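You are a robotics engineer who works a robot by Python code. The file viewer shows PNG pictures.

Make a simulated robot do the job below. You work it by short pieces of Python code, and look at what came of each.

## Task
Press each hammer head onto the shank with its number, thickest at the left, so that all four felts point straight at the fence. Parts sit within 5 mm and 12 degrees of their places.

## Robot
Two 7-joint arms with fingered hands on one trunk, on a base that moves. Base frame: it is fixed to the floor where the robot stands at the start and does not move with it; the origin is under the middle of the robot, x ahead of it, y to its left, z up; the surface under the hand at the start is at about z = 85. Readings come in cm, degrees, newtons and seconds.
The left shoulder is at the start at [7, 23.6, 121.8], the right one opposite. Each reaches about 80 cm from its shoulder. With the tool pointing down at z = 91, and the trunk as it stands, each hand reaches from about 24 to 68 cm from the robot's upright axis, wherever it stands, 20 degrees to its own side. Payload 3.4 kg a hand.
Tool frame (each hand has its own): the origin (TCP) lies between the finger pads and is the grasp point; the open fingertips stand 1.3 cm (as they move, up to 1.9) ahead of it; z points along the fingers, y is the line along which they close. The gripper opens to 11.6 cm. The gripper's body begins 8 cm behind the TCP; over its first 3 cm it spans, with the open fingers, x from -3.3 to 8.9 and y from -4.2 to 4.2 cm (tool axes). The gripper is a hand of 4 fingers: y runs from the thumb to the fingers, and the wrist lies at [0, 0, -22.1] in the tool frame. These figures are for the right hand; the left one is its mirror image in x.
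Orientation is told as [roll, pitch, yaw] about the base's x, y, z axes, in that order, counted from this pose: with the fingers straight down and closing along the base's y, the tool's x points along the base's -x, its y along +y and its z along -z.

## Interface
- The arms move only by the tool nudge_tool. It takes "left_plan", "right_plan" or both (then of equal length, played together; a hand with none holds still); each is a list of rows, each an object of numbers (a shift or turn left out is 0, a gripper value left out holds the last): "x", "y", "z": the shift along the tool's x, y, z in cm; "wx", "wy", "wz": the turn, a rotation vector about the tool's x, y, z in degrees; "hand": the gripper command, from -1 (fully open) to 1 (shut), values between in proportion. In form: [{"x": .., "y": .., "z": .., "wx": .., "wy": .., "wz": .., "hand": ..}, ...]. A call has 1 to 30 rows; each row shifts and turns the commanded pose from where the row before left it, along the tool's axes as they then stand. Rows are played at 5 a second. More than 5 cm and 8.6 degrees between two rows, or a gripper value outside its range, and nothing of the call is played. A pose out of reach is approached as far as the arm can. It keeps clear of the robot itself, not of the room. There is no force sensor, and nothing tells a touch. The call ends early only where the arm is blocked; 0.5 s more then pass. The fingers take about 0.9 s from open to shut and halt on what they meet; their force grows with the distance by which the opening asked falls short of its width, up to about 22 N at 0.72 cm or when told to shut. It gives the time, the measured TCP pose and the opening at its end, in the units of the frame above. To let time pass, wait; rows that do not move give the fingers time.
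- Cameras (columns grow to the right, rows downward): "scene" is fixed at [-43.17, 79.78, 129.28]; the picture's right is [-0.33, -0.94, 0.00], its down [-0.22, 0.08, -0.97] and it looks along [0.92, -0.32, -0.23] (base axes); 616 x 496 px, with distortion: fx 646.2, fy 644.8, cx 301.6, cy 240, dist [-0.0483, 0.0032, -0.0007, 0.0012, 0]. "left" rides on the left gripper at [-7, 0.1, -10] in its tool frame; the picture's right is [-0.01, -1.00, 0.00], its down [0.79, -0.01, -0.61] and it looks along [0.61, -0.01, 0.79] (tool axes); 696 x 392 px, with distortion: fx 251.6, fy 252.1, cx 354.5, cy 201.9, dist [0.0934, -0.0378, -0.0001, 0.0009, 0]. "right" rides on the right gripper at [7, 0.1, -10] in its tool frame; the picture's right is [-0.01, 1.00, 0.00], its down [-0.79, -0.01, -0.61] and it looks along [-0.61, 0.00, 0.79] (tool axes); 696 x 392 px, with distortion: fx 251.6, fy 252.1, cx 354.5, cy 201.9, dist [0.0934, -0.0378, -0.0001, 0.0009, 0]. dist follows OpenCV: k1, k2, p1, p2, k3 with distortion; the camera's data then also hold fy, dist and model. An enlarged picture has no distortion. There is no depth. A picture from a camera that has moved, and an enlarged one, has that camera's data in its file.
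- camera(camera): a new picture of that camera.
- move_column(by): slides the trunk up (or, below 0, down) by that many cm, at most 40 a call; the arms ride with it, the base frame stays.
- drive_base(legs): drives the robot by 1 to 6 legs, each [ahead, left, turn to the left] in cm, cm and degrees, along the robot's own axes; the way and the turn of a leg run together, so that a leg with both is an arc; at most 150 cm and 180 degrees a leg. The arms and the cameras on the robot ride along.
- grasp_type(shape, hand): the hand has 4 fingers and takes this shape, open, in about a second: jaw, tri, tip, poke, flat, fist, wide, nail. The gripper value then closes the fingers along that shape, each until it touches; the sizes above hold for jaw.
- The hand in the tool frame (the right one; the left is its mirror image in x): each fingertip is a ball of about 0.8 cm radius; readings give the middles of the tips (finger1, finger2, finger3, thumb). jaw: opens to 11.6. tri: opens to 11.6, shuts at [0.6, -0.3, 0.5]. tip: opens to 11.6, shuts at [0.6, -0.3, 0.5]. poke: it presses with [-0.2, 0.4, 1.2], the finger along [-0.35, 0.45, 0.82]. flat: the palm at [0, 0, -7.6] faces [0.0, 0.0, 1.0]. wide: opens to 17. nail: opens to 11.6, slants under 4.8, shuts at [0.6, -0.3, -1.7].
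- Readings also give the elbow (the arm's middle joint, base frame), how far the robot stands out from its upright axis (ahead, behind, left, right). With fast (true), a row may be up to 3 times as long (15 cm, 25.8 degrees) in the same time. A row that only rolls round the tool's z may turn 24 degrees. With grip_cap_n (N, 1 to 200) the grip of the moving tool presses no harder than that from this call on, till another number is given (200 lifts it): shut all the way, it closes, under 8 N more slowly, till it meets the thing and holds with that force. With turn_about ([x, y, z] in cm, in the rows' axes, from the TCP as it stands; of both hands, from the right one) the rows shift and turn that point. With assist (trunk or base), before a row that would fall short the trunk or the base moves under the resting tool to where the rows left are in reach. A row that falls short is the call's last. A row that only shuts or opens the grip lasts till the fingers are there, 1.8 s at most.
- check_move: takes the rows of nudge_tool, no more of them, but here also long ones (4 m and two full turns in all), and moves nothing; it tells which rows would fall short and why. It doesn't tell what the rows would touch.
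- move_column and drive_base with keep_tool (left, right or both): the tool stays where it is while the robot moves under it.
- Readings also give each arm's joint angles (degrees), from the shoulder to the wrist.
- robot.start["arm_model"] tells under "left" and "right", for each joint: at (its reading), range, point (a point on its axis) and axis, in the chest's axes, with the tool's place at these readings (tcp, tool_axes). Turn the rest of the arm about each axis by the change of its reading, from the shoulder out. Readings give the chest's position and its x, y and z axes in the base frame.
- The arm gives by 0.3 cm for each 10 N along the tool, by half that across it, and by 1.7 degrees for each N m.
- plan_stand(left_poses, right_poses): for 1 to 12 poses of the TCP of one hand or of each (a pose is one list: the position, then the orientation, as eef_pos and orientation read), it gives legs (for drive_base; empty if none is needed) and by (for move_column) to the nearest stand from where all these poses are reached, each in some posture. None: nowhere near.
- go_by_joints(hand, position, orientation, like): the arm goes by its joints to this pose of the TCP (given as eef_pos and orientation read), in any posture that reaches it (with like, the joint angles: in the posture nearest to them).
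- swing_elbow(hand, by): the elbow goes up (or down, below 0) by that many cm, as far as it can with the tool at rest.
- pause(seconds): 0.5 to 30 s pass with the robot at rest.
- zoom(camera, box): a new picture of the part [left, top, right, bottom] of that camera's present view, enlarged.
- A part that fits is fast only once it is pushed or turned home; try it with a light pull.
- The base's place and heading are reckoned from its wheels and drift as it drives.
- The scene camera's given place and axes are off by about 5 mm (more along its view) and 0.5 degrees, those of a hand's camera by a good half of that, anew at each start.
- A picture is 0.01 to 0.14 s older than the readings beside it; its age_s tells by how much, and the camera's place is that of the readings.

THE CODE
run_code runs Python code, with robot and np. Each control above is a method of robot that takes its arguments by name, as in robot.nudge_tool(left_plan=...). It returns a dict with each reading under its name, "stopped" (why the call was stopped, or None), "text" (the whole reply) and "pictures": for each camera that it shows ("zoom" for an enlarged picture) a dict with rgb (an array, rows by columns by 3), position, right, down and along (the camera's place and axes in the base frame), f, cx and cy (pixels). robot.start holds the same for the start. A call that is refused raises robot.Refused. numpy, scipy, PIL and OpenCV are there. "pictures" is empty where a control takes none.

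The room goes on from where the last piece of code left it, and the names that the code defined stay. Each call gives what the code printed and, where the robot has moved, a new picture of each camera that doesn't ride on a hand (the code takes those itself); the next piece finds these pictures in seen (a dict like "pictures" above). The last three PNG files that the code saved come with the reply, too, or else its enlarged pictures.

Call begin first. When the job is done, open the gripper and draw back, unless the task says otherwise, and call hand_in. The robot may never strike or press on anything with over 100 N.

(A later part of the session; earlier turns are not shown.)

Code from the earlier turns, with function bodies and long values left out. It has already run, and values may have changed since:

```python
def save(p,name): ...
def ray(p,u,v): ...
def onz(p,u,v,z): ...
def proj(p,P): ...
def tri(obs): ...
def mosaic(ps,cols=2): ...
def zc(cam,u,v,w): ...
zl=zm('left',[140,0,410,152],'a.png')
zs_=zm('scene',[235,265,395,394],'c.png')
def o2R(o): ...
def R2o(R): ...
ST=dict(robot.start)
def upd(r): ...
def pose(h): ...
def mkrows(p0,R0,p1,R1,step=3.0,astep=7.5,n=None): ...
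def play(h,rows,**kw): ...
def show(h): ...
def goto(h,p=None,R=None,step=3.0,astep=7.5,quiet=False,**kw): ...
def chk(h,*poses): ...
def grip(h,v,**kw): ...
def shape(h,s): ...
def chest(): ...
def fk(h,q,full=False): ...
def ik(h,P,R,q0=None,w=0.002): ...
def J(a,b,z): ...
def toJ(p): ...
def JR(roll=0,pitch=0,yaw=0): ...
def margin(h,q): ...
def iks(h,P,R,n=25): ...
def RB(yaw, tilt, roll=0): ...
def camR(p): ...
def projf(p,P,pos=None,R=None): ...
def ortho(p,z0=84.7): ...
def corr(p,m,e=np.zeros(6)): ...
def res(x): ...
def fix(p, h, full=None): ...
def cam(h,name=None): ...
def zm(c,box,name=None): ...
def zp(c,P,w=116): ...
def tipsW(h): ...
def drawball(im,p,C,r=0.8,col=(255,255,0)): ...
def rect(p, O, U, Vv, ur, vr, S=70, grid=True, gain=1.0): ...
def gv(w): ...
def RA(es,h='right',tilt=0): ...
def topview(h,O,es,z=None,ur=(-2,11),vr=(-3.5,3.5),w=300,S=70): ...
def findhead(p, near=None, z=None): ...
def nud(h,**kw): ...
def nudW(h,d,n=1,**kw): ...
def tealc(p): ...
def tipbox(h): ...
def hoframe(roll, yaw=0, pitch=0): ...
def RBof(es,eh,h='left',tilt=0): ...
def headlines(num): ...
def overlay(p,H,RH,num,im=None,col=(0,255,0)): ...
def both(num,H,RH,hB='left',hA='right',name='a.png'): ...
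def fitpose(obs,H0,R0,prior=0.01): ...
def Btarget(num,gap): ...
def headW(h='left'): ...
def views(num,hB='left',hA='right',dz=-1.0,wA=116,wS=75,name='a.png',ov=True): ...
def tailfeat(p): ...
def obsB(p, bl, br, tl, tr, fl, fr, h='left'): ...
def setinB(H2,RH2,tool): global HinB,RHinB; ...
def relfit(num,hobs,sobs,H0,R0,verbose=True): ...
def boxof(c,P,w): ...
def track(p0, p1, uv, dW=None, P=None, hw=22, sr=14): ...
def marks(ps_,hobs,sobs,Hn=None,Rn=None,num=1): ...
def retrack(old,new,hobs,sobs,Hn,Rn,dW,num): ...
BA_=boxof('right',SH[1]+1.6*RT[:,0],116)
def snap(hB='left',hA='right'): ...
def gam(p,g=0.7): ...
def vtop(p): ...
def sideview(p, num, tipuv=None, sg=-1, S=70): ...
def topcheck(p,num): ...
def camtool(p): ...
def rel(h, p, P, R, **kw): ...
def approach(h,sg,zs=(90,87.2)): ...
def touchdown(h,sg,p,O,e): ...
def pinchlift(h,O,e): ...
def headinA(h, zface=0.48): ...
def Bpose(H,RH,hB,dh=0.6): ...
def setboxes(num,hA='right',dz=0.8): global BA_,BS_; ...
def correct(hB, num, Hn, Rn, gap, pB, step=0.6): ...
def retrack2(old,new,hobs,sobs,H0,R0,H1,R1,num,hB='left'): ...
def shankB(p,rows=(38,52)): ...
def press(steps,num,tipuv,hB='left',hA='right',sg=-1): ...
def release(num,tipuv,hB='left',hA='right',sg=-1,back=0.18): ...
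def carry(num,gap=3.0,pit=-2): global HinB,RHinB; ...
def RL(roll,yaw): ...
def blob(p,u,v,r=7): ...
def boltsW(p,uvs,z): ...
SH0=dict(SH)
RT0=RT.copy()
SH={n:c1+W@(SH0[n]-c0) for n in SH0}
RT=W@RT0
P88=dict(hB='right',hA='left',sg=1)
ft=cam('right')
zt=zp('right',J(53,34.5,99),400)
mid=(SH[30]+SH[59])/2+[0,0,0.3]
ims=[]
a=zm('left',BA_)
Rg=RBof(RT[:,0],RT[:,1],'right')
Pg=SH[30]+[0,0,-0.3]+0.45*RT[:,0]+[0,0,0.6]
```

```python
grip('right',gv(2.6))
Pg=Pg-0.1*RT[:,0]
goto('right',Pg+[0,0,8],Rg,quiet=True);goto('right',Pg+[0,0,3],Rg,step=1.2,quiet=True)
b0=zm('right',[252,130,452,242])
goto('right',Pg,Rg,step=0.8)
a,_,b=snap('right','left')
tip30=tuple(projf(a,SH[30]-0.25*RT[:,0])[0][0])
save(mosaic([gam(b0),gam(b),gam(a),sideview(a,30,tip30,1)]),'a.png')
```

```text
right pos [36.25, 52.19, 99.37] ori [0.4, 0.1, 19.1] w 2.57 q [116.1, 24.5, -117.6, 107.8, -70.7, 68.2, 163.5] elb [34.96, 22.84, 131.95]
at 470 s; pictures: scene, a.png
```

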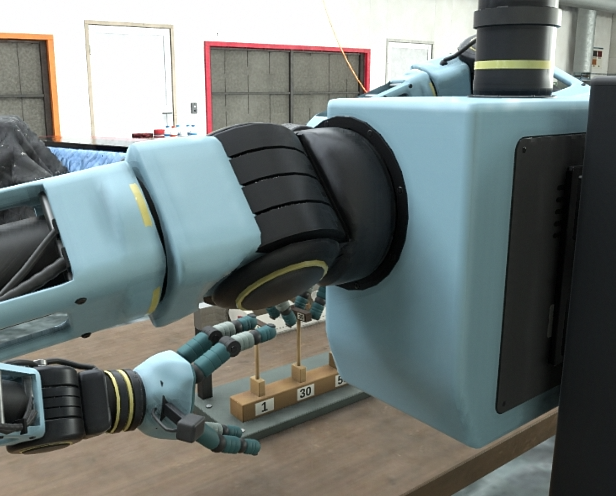

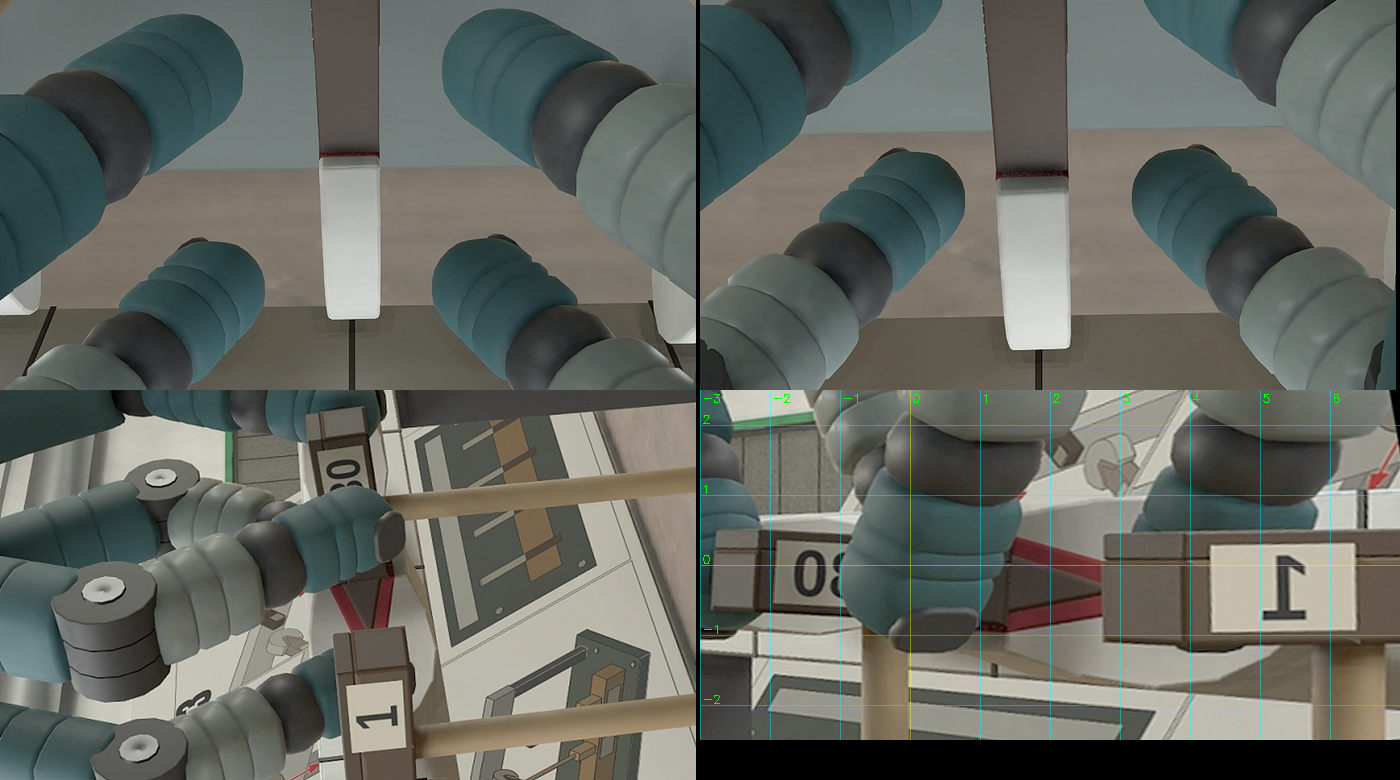

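```python
nud('right',y=-0.24,wz=-0.8)
grip('right',1.0,grip_cap_n=10);upd(robot.pause(seconds=0.5));grip('right',1.0,grip_cap_n=200);print(ST['right_fingertips'],ST['right_eef_pos'])
out=[]
def rec():
    a,_,b=snap('right','left');out.extend([sideview(a,30,tip30,1),gam(b)]);print(ST['right_eef_pos'],ST['right_orientation'])
rec()
nud('right',wy=-2.7,z=0.15,turn_about=[0.35,0,0.6]);rec()
nudW('right',[0,0,-0.6],3);rec()
save(mosaic(out),'a.png')
```

```text
[[1.88, 0.98, 0.4], [-1.9, 0.98, 0.42], [-1.97, -1.01, 0.43], [1.87, -1.01, 0.34]] [36.36, 51.92, 99.22]
[36.36, 51.92, 99.22] [0.5, 0.2, 19.6]
[36.32, 51.92, 99.23] [0.5, -2.5, 19.6]
[36.28, 51.93, 99.17] [0.4, -2.7, 19.6]
at 475 s; pictures: scene, a.png
```

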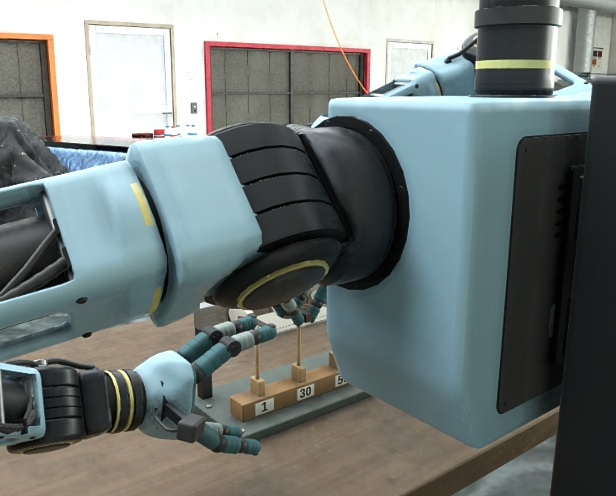

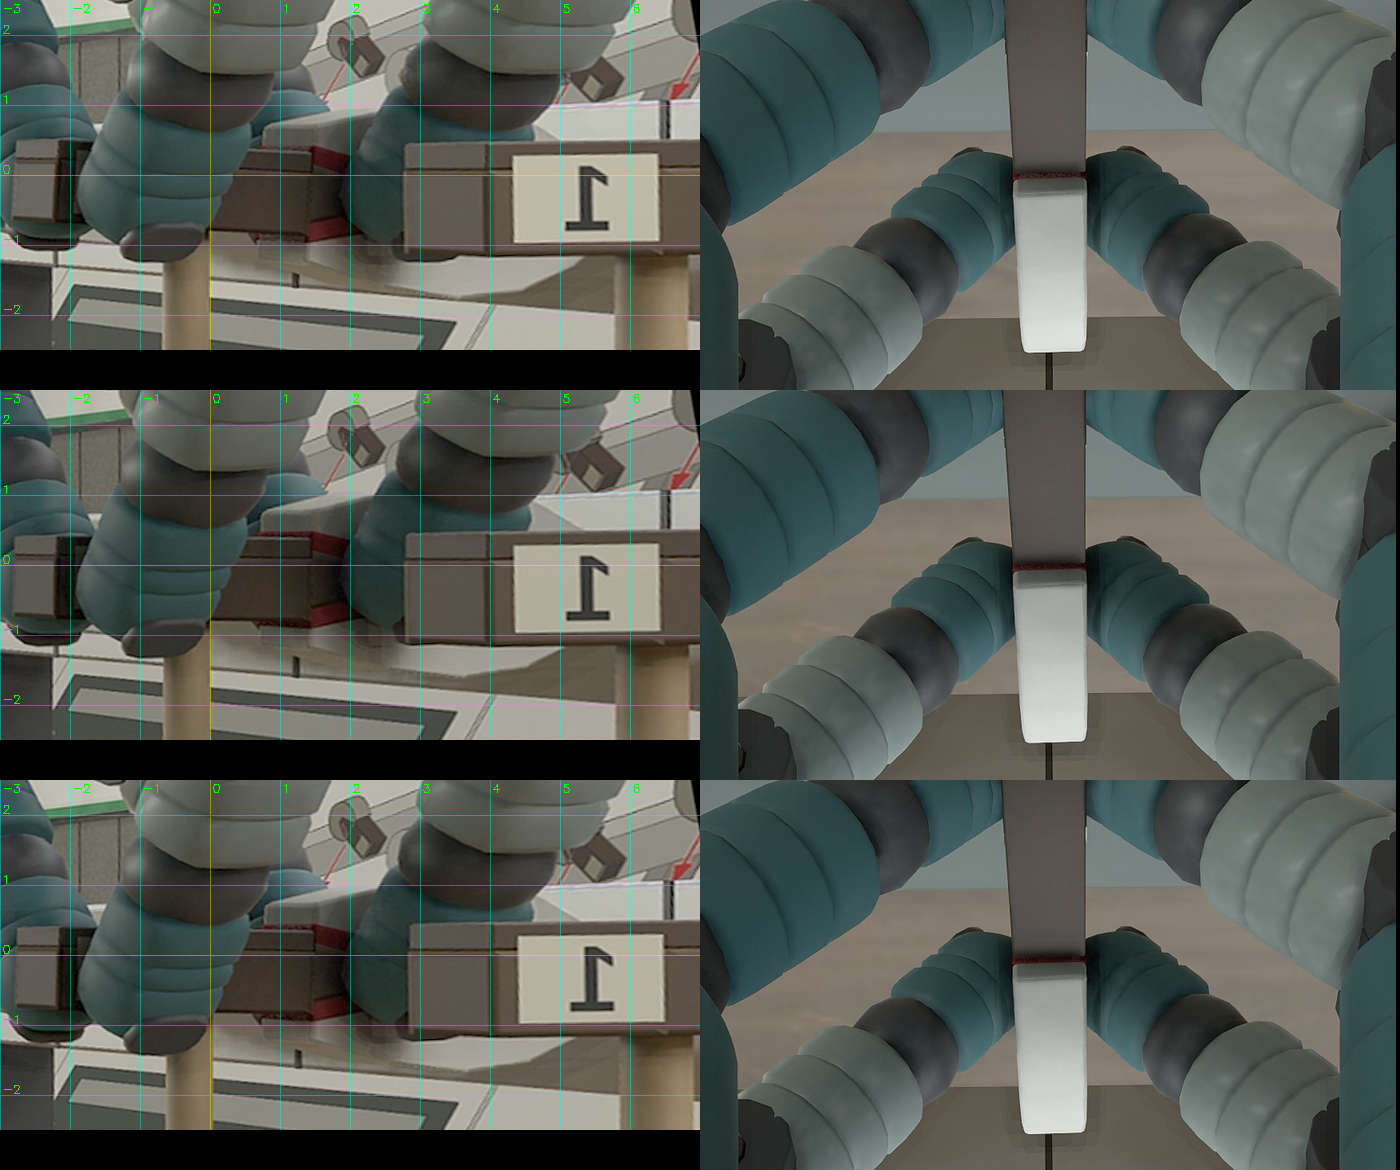

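```python
out=[]
nudW('right',[0,0,-0.2],1);rec()
nudW('right',[0,0,0.9],3)
nudW('right',[0,0,0.2],1);rec()
nudW('right',[0,0,-0.35],2)
grip('right',gv(2.8));nudW('right',[0,0,6],6);upd(robot.pause(seconds=2));rec()
save(mosaic(out),'a.png')
```

```text
[36.28, 51.93, 99.14] [0.5, -2.7, 19.6]
[36.28, 51.87, 99.47] [0.3, -2.5, 19.6]
[36.21, 51.95, 105.24] [0.2, -2.5, 19.7]
at 482 s; pictures: scene, a.png
```

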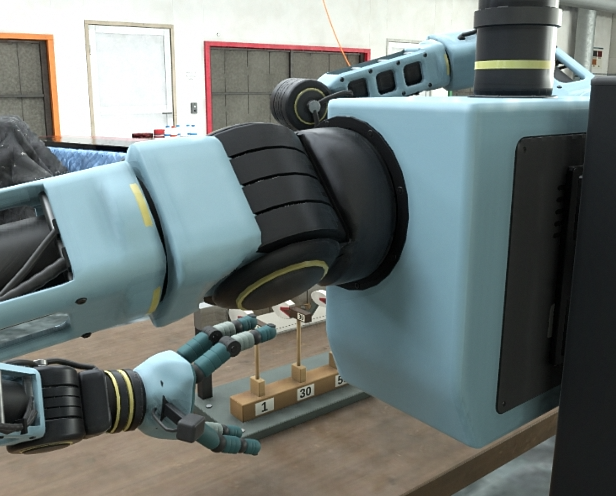

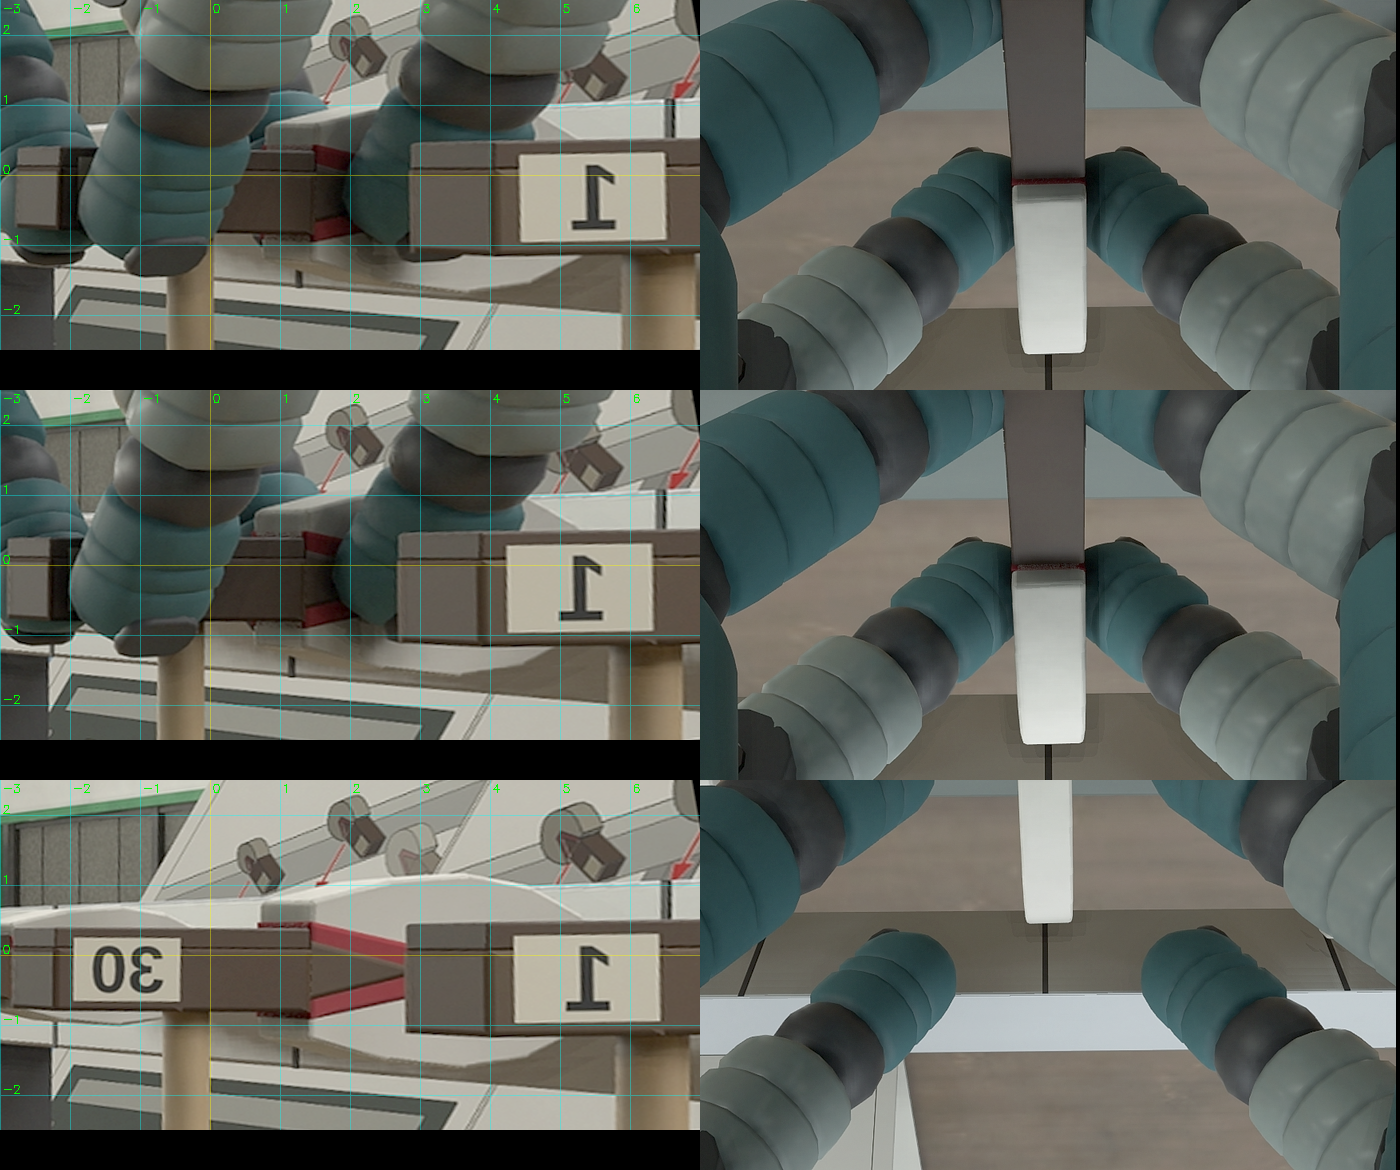

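```python
nudW('right',[0,0,6],3);grip('right',-1)
goto('right',J(50,34.5,117),JR(0,10,5))
zt=zp('right',J(52,34.5,99),420)
save(rect(zt,mid,-RT[:,2],RT[:,0],(-14,14),(-4,10),S=45,gain=1.3),'b.png')
wl=[(J(39,62,103),RL(-72,180)),(J(44,66,112),RL(-35,160)),(J(48,66,118),RL(0,140))]
c=chk('left',*wl)
if 'every row' in c['text']:
    for P,R in wl: goto('left',P,R,quiet=True)
    show('left')
    r=upd(robot.drive_base(legs=[[-14,0,0],[0,-28,0]]));print(toJ(list(ST['robot x, y, heading'][:2])+[0]))
upd(robot.pause(seconds=2))
zf=zm('scene',[220,275,395,415]);save(zf,'a.png')
zs4=[zp('scene',tri([(zs_,*uv),(zl,*uv2)])[0] if uv2 else onz(zs_,*uv,99.1),60) for uv,uv2 in [((83,223),None),((245,181),None),((392,143),None),((527,107),None)]]
save(mosaic(zs4),'c.png')
```

```text
right pos [36.82, 48.33, 117.06] ori [0.4, 10.0, 23.7] w 11.54 q [127.5, 29.2, -105.7, 94.1, -49.2, 97.0, 146.7] elb [32.21, 20.08, 136.32]
5 every row is in reach
left fingertips at the last pose, as now bent (base frame): [[20.5, 72.4, 117.5], [24.0, 71.0, 117.5], [28.8, 83.3, 117.5], [25.4, 84.6, 117.5]]
left pos [24.61, 77.72, 117.91] ori [0.1, 0.4, 158.6] w 11.57 q [102.3, 56.5, -68.3, 113.0, -69.8, 115.6, 112.3] elb [3.14, 94.19, 126.28]
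[-4.42 15.38  0.  ]
at 496 s; pictures: scene, b.png, a.png, c.png
```

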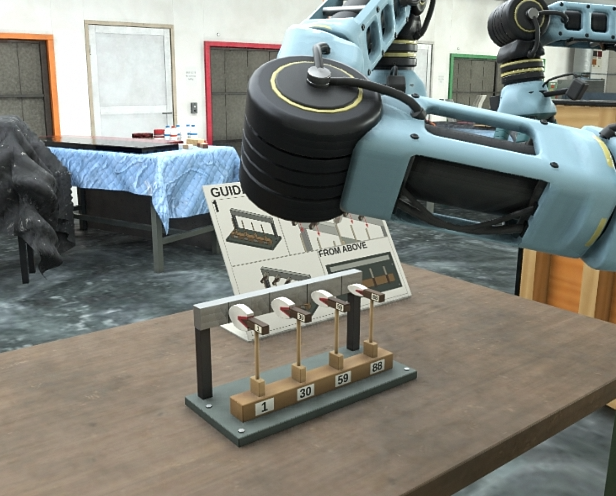

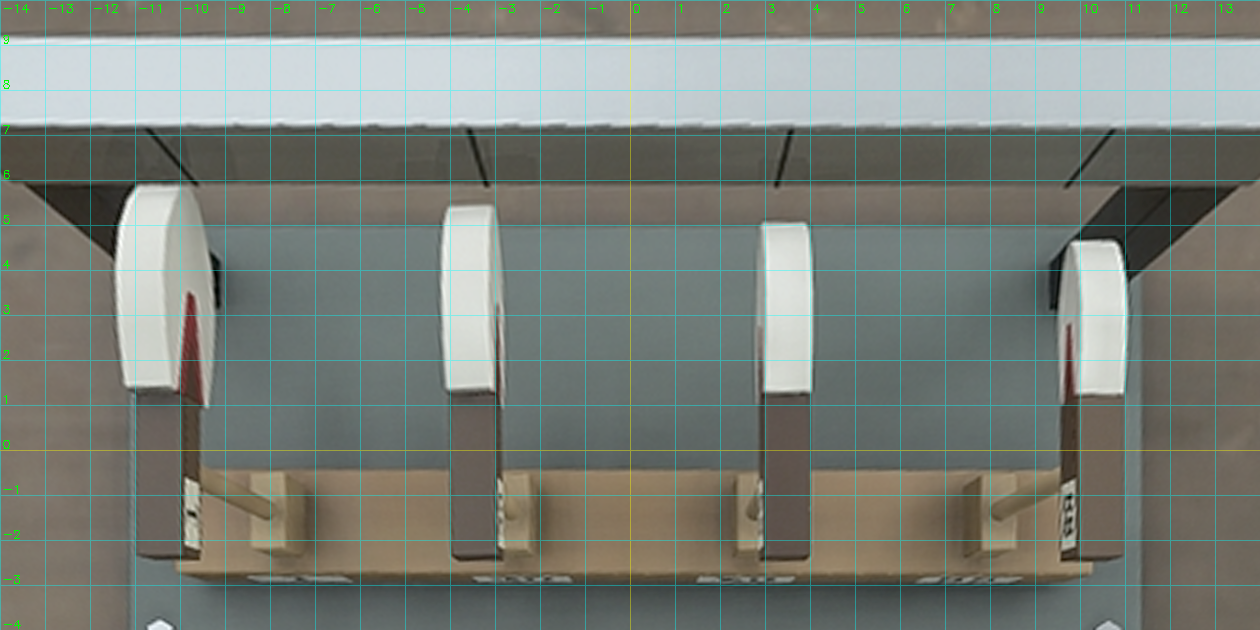

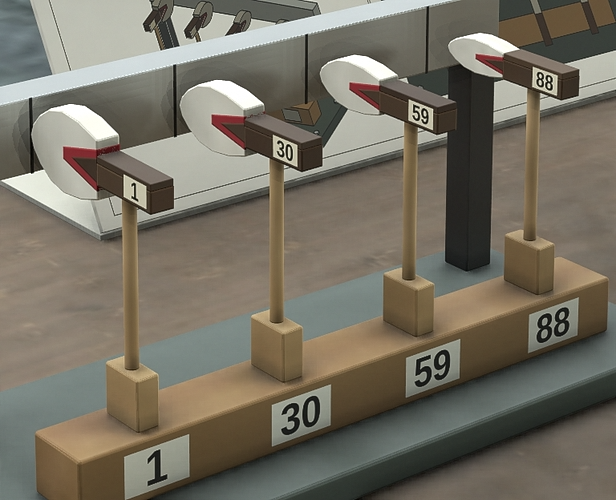

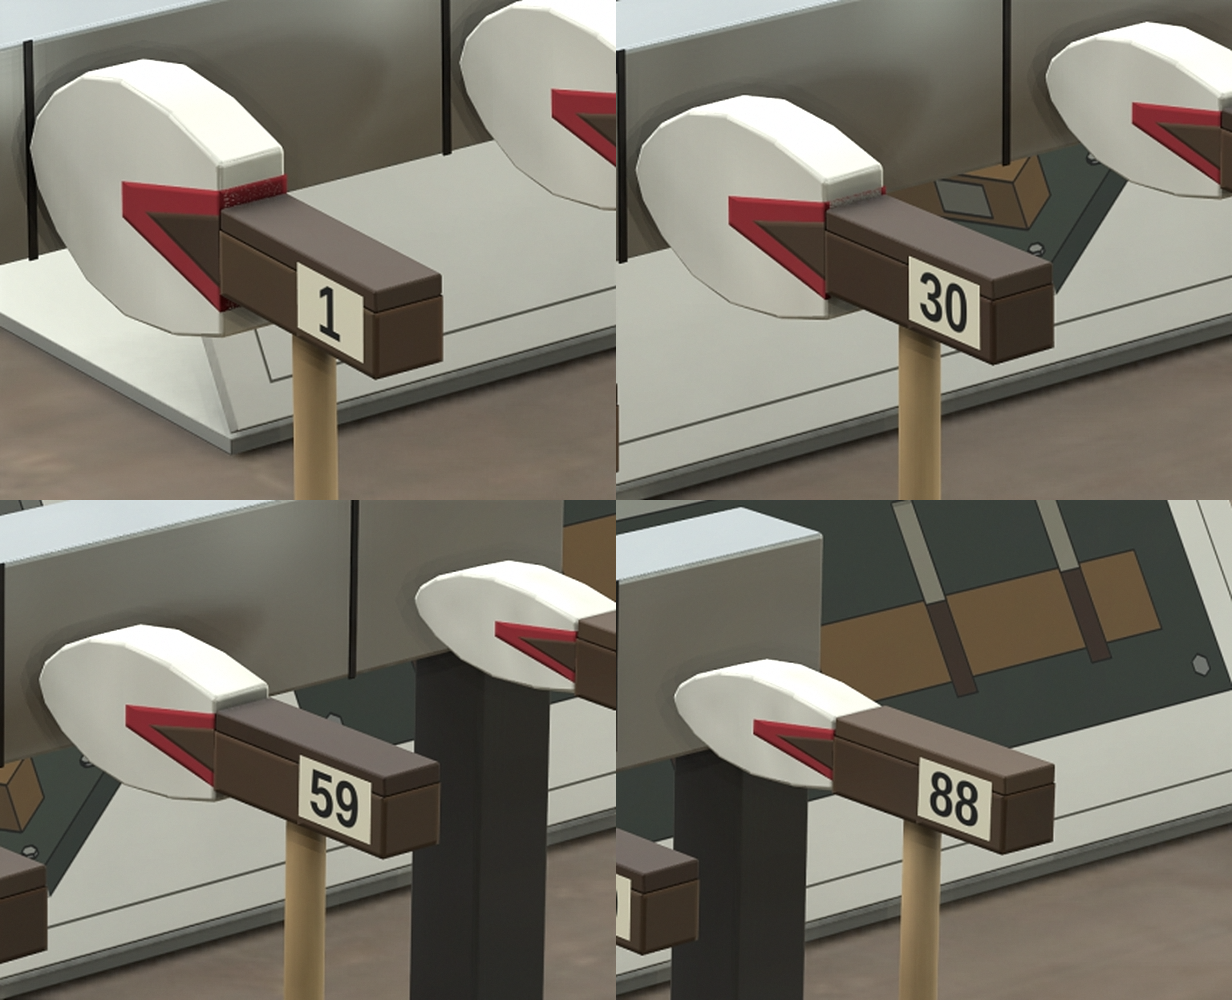

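```python
tipsuv={1:(83,223),30:(245,181),59:(392,143),88:(527,107)}
feat={1:[(376,379),(373,295),(221,209)],30:[(995-616,364),(992-616,284),(827-616,205)],59:[(384,859-500),(383,780-500),(217,711-500)],88:[(1003-616,854-500),(1002-616,779-500),(836-616,718-500)]}
for (n,uv),p in zip(tipsuv.items(),zs4):
    o,r_=ray(zs_,*uv);T=o+r_*np.dot(SH0[n]-o,r_)
    def onface(u,v):
        o,d=ray(p,u,v);N=RT0[:,2];X=o+d*np.dot(T+0.5*N-o,N)/np.dot(d,N);return (X-T)@RT0
    b,t,f_=[onface(*q) for q in feat[n]]
    pitch=np.degrees(np.arctan2(f_[1]-t[1],f_[0]-t[0]));top=t[1]+(f_[1]-t[1])*2.2/3.6
    print(n,'tail at',round(t[0],2),'depth',round(1.2-top,2),'pitch',round(pitch,1))
show('left');show('right');print(toJ(pose('left')[0]),toJ(pose('right')[0]))
```

```text
1 tail at -2.09 depth 0.97 pitch 2.4
30 tail at -2.18 depth 0.92 pitch 1.7
59 tail at -2.15 depth 0.93 pitch 1.2
88 tail at -2.12 depth 0.97 pitch 0.9
left pos [20.58, 47.07, 117.95] ori [0.2, 0.4, 158.7] w 11.57 q [102.2, 56.5, -68.2, 113.2, -69.8, 115.5, 112.3] elb [-1.3, 63.58, 126.08]
right pos [32.72, 17.75, 116.89] ori [-0.1, 10.0, 23.8] w 11.54 q [127.5, 28.9, -105.2, 93.8, -49.3, 97.7, 147.0] elb [28.22, -10.33, 136.13]
[ 34.39  38.17 117.95] [ 36.65   6.51 116.89]
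at 496 s; pictures: none, as the robot has not moved
```

Request:
hand_in()

```text
Handed in.
```

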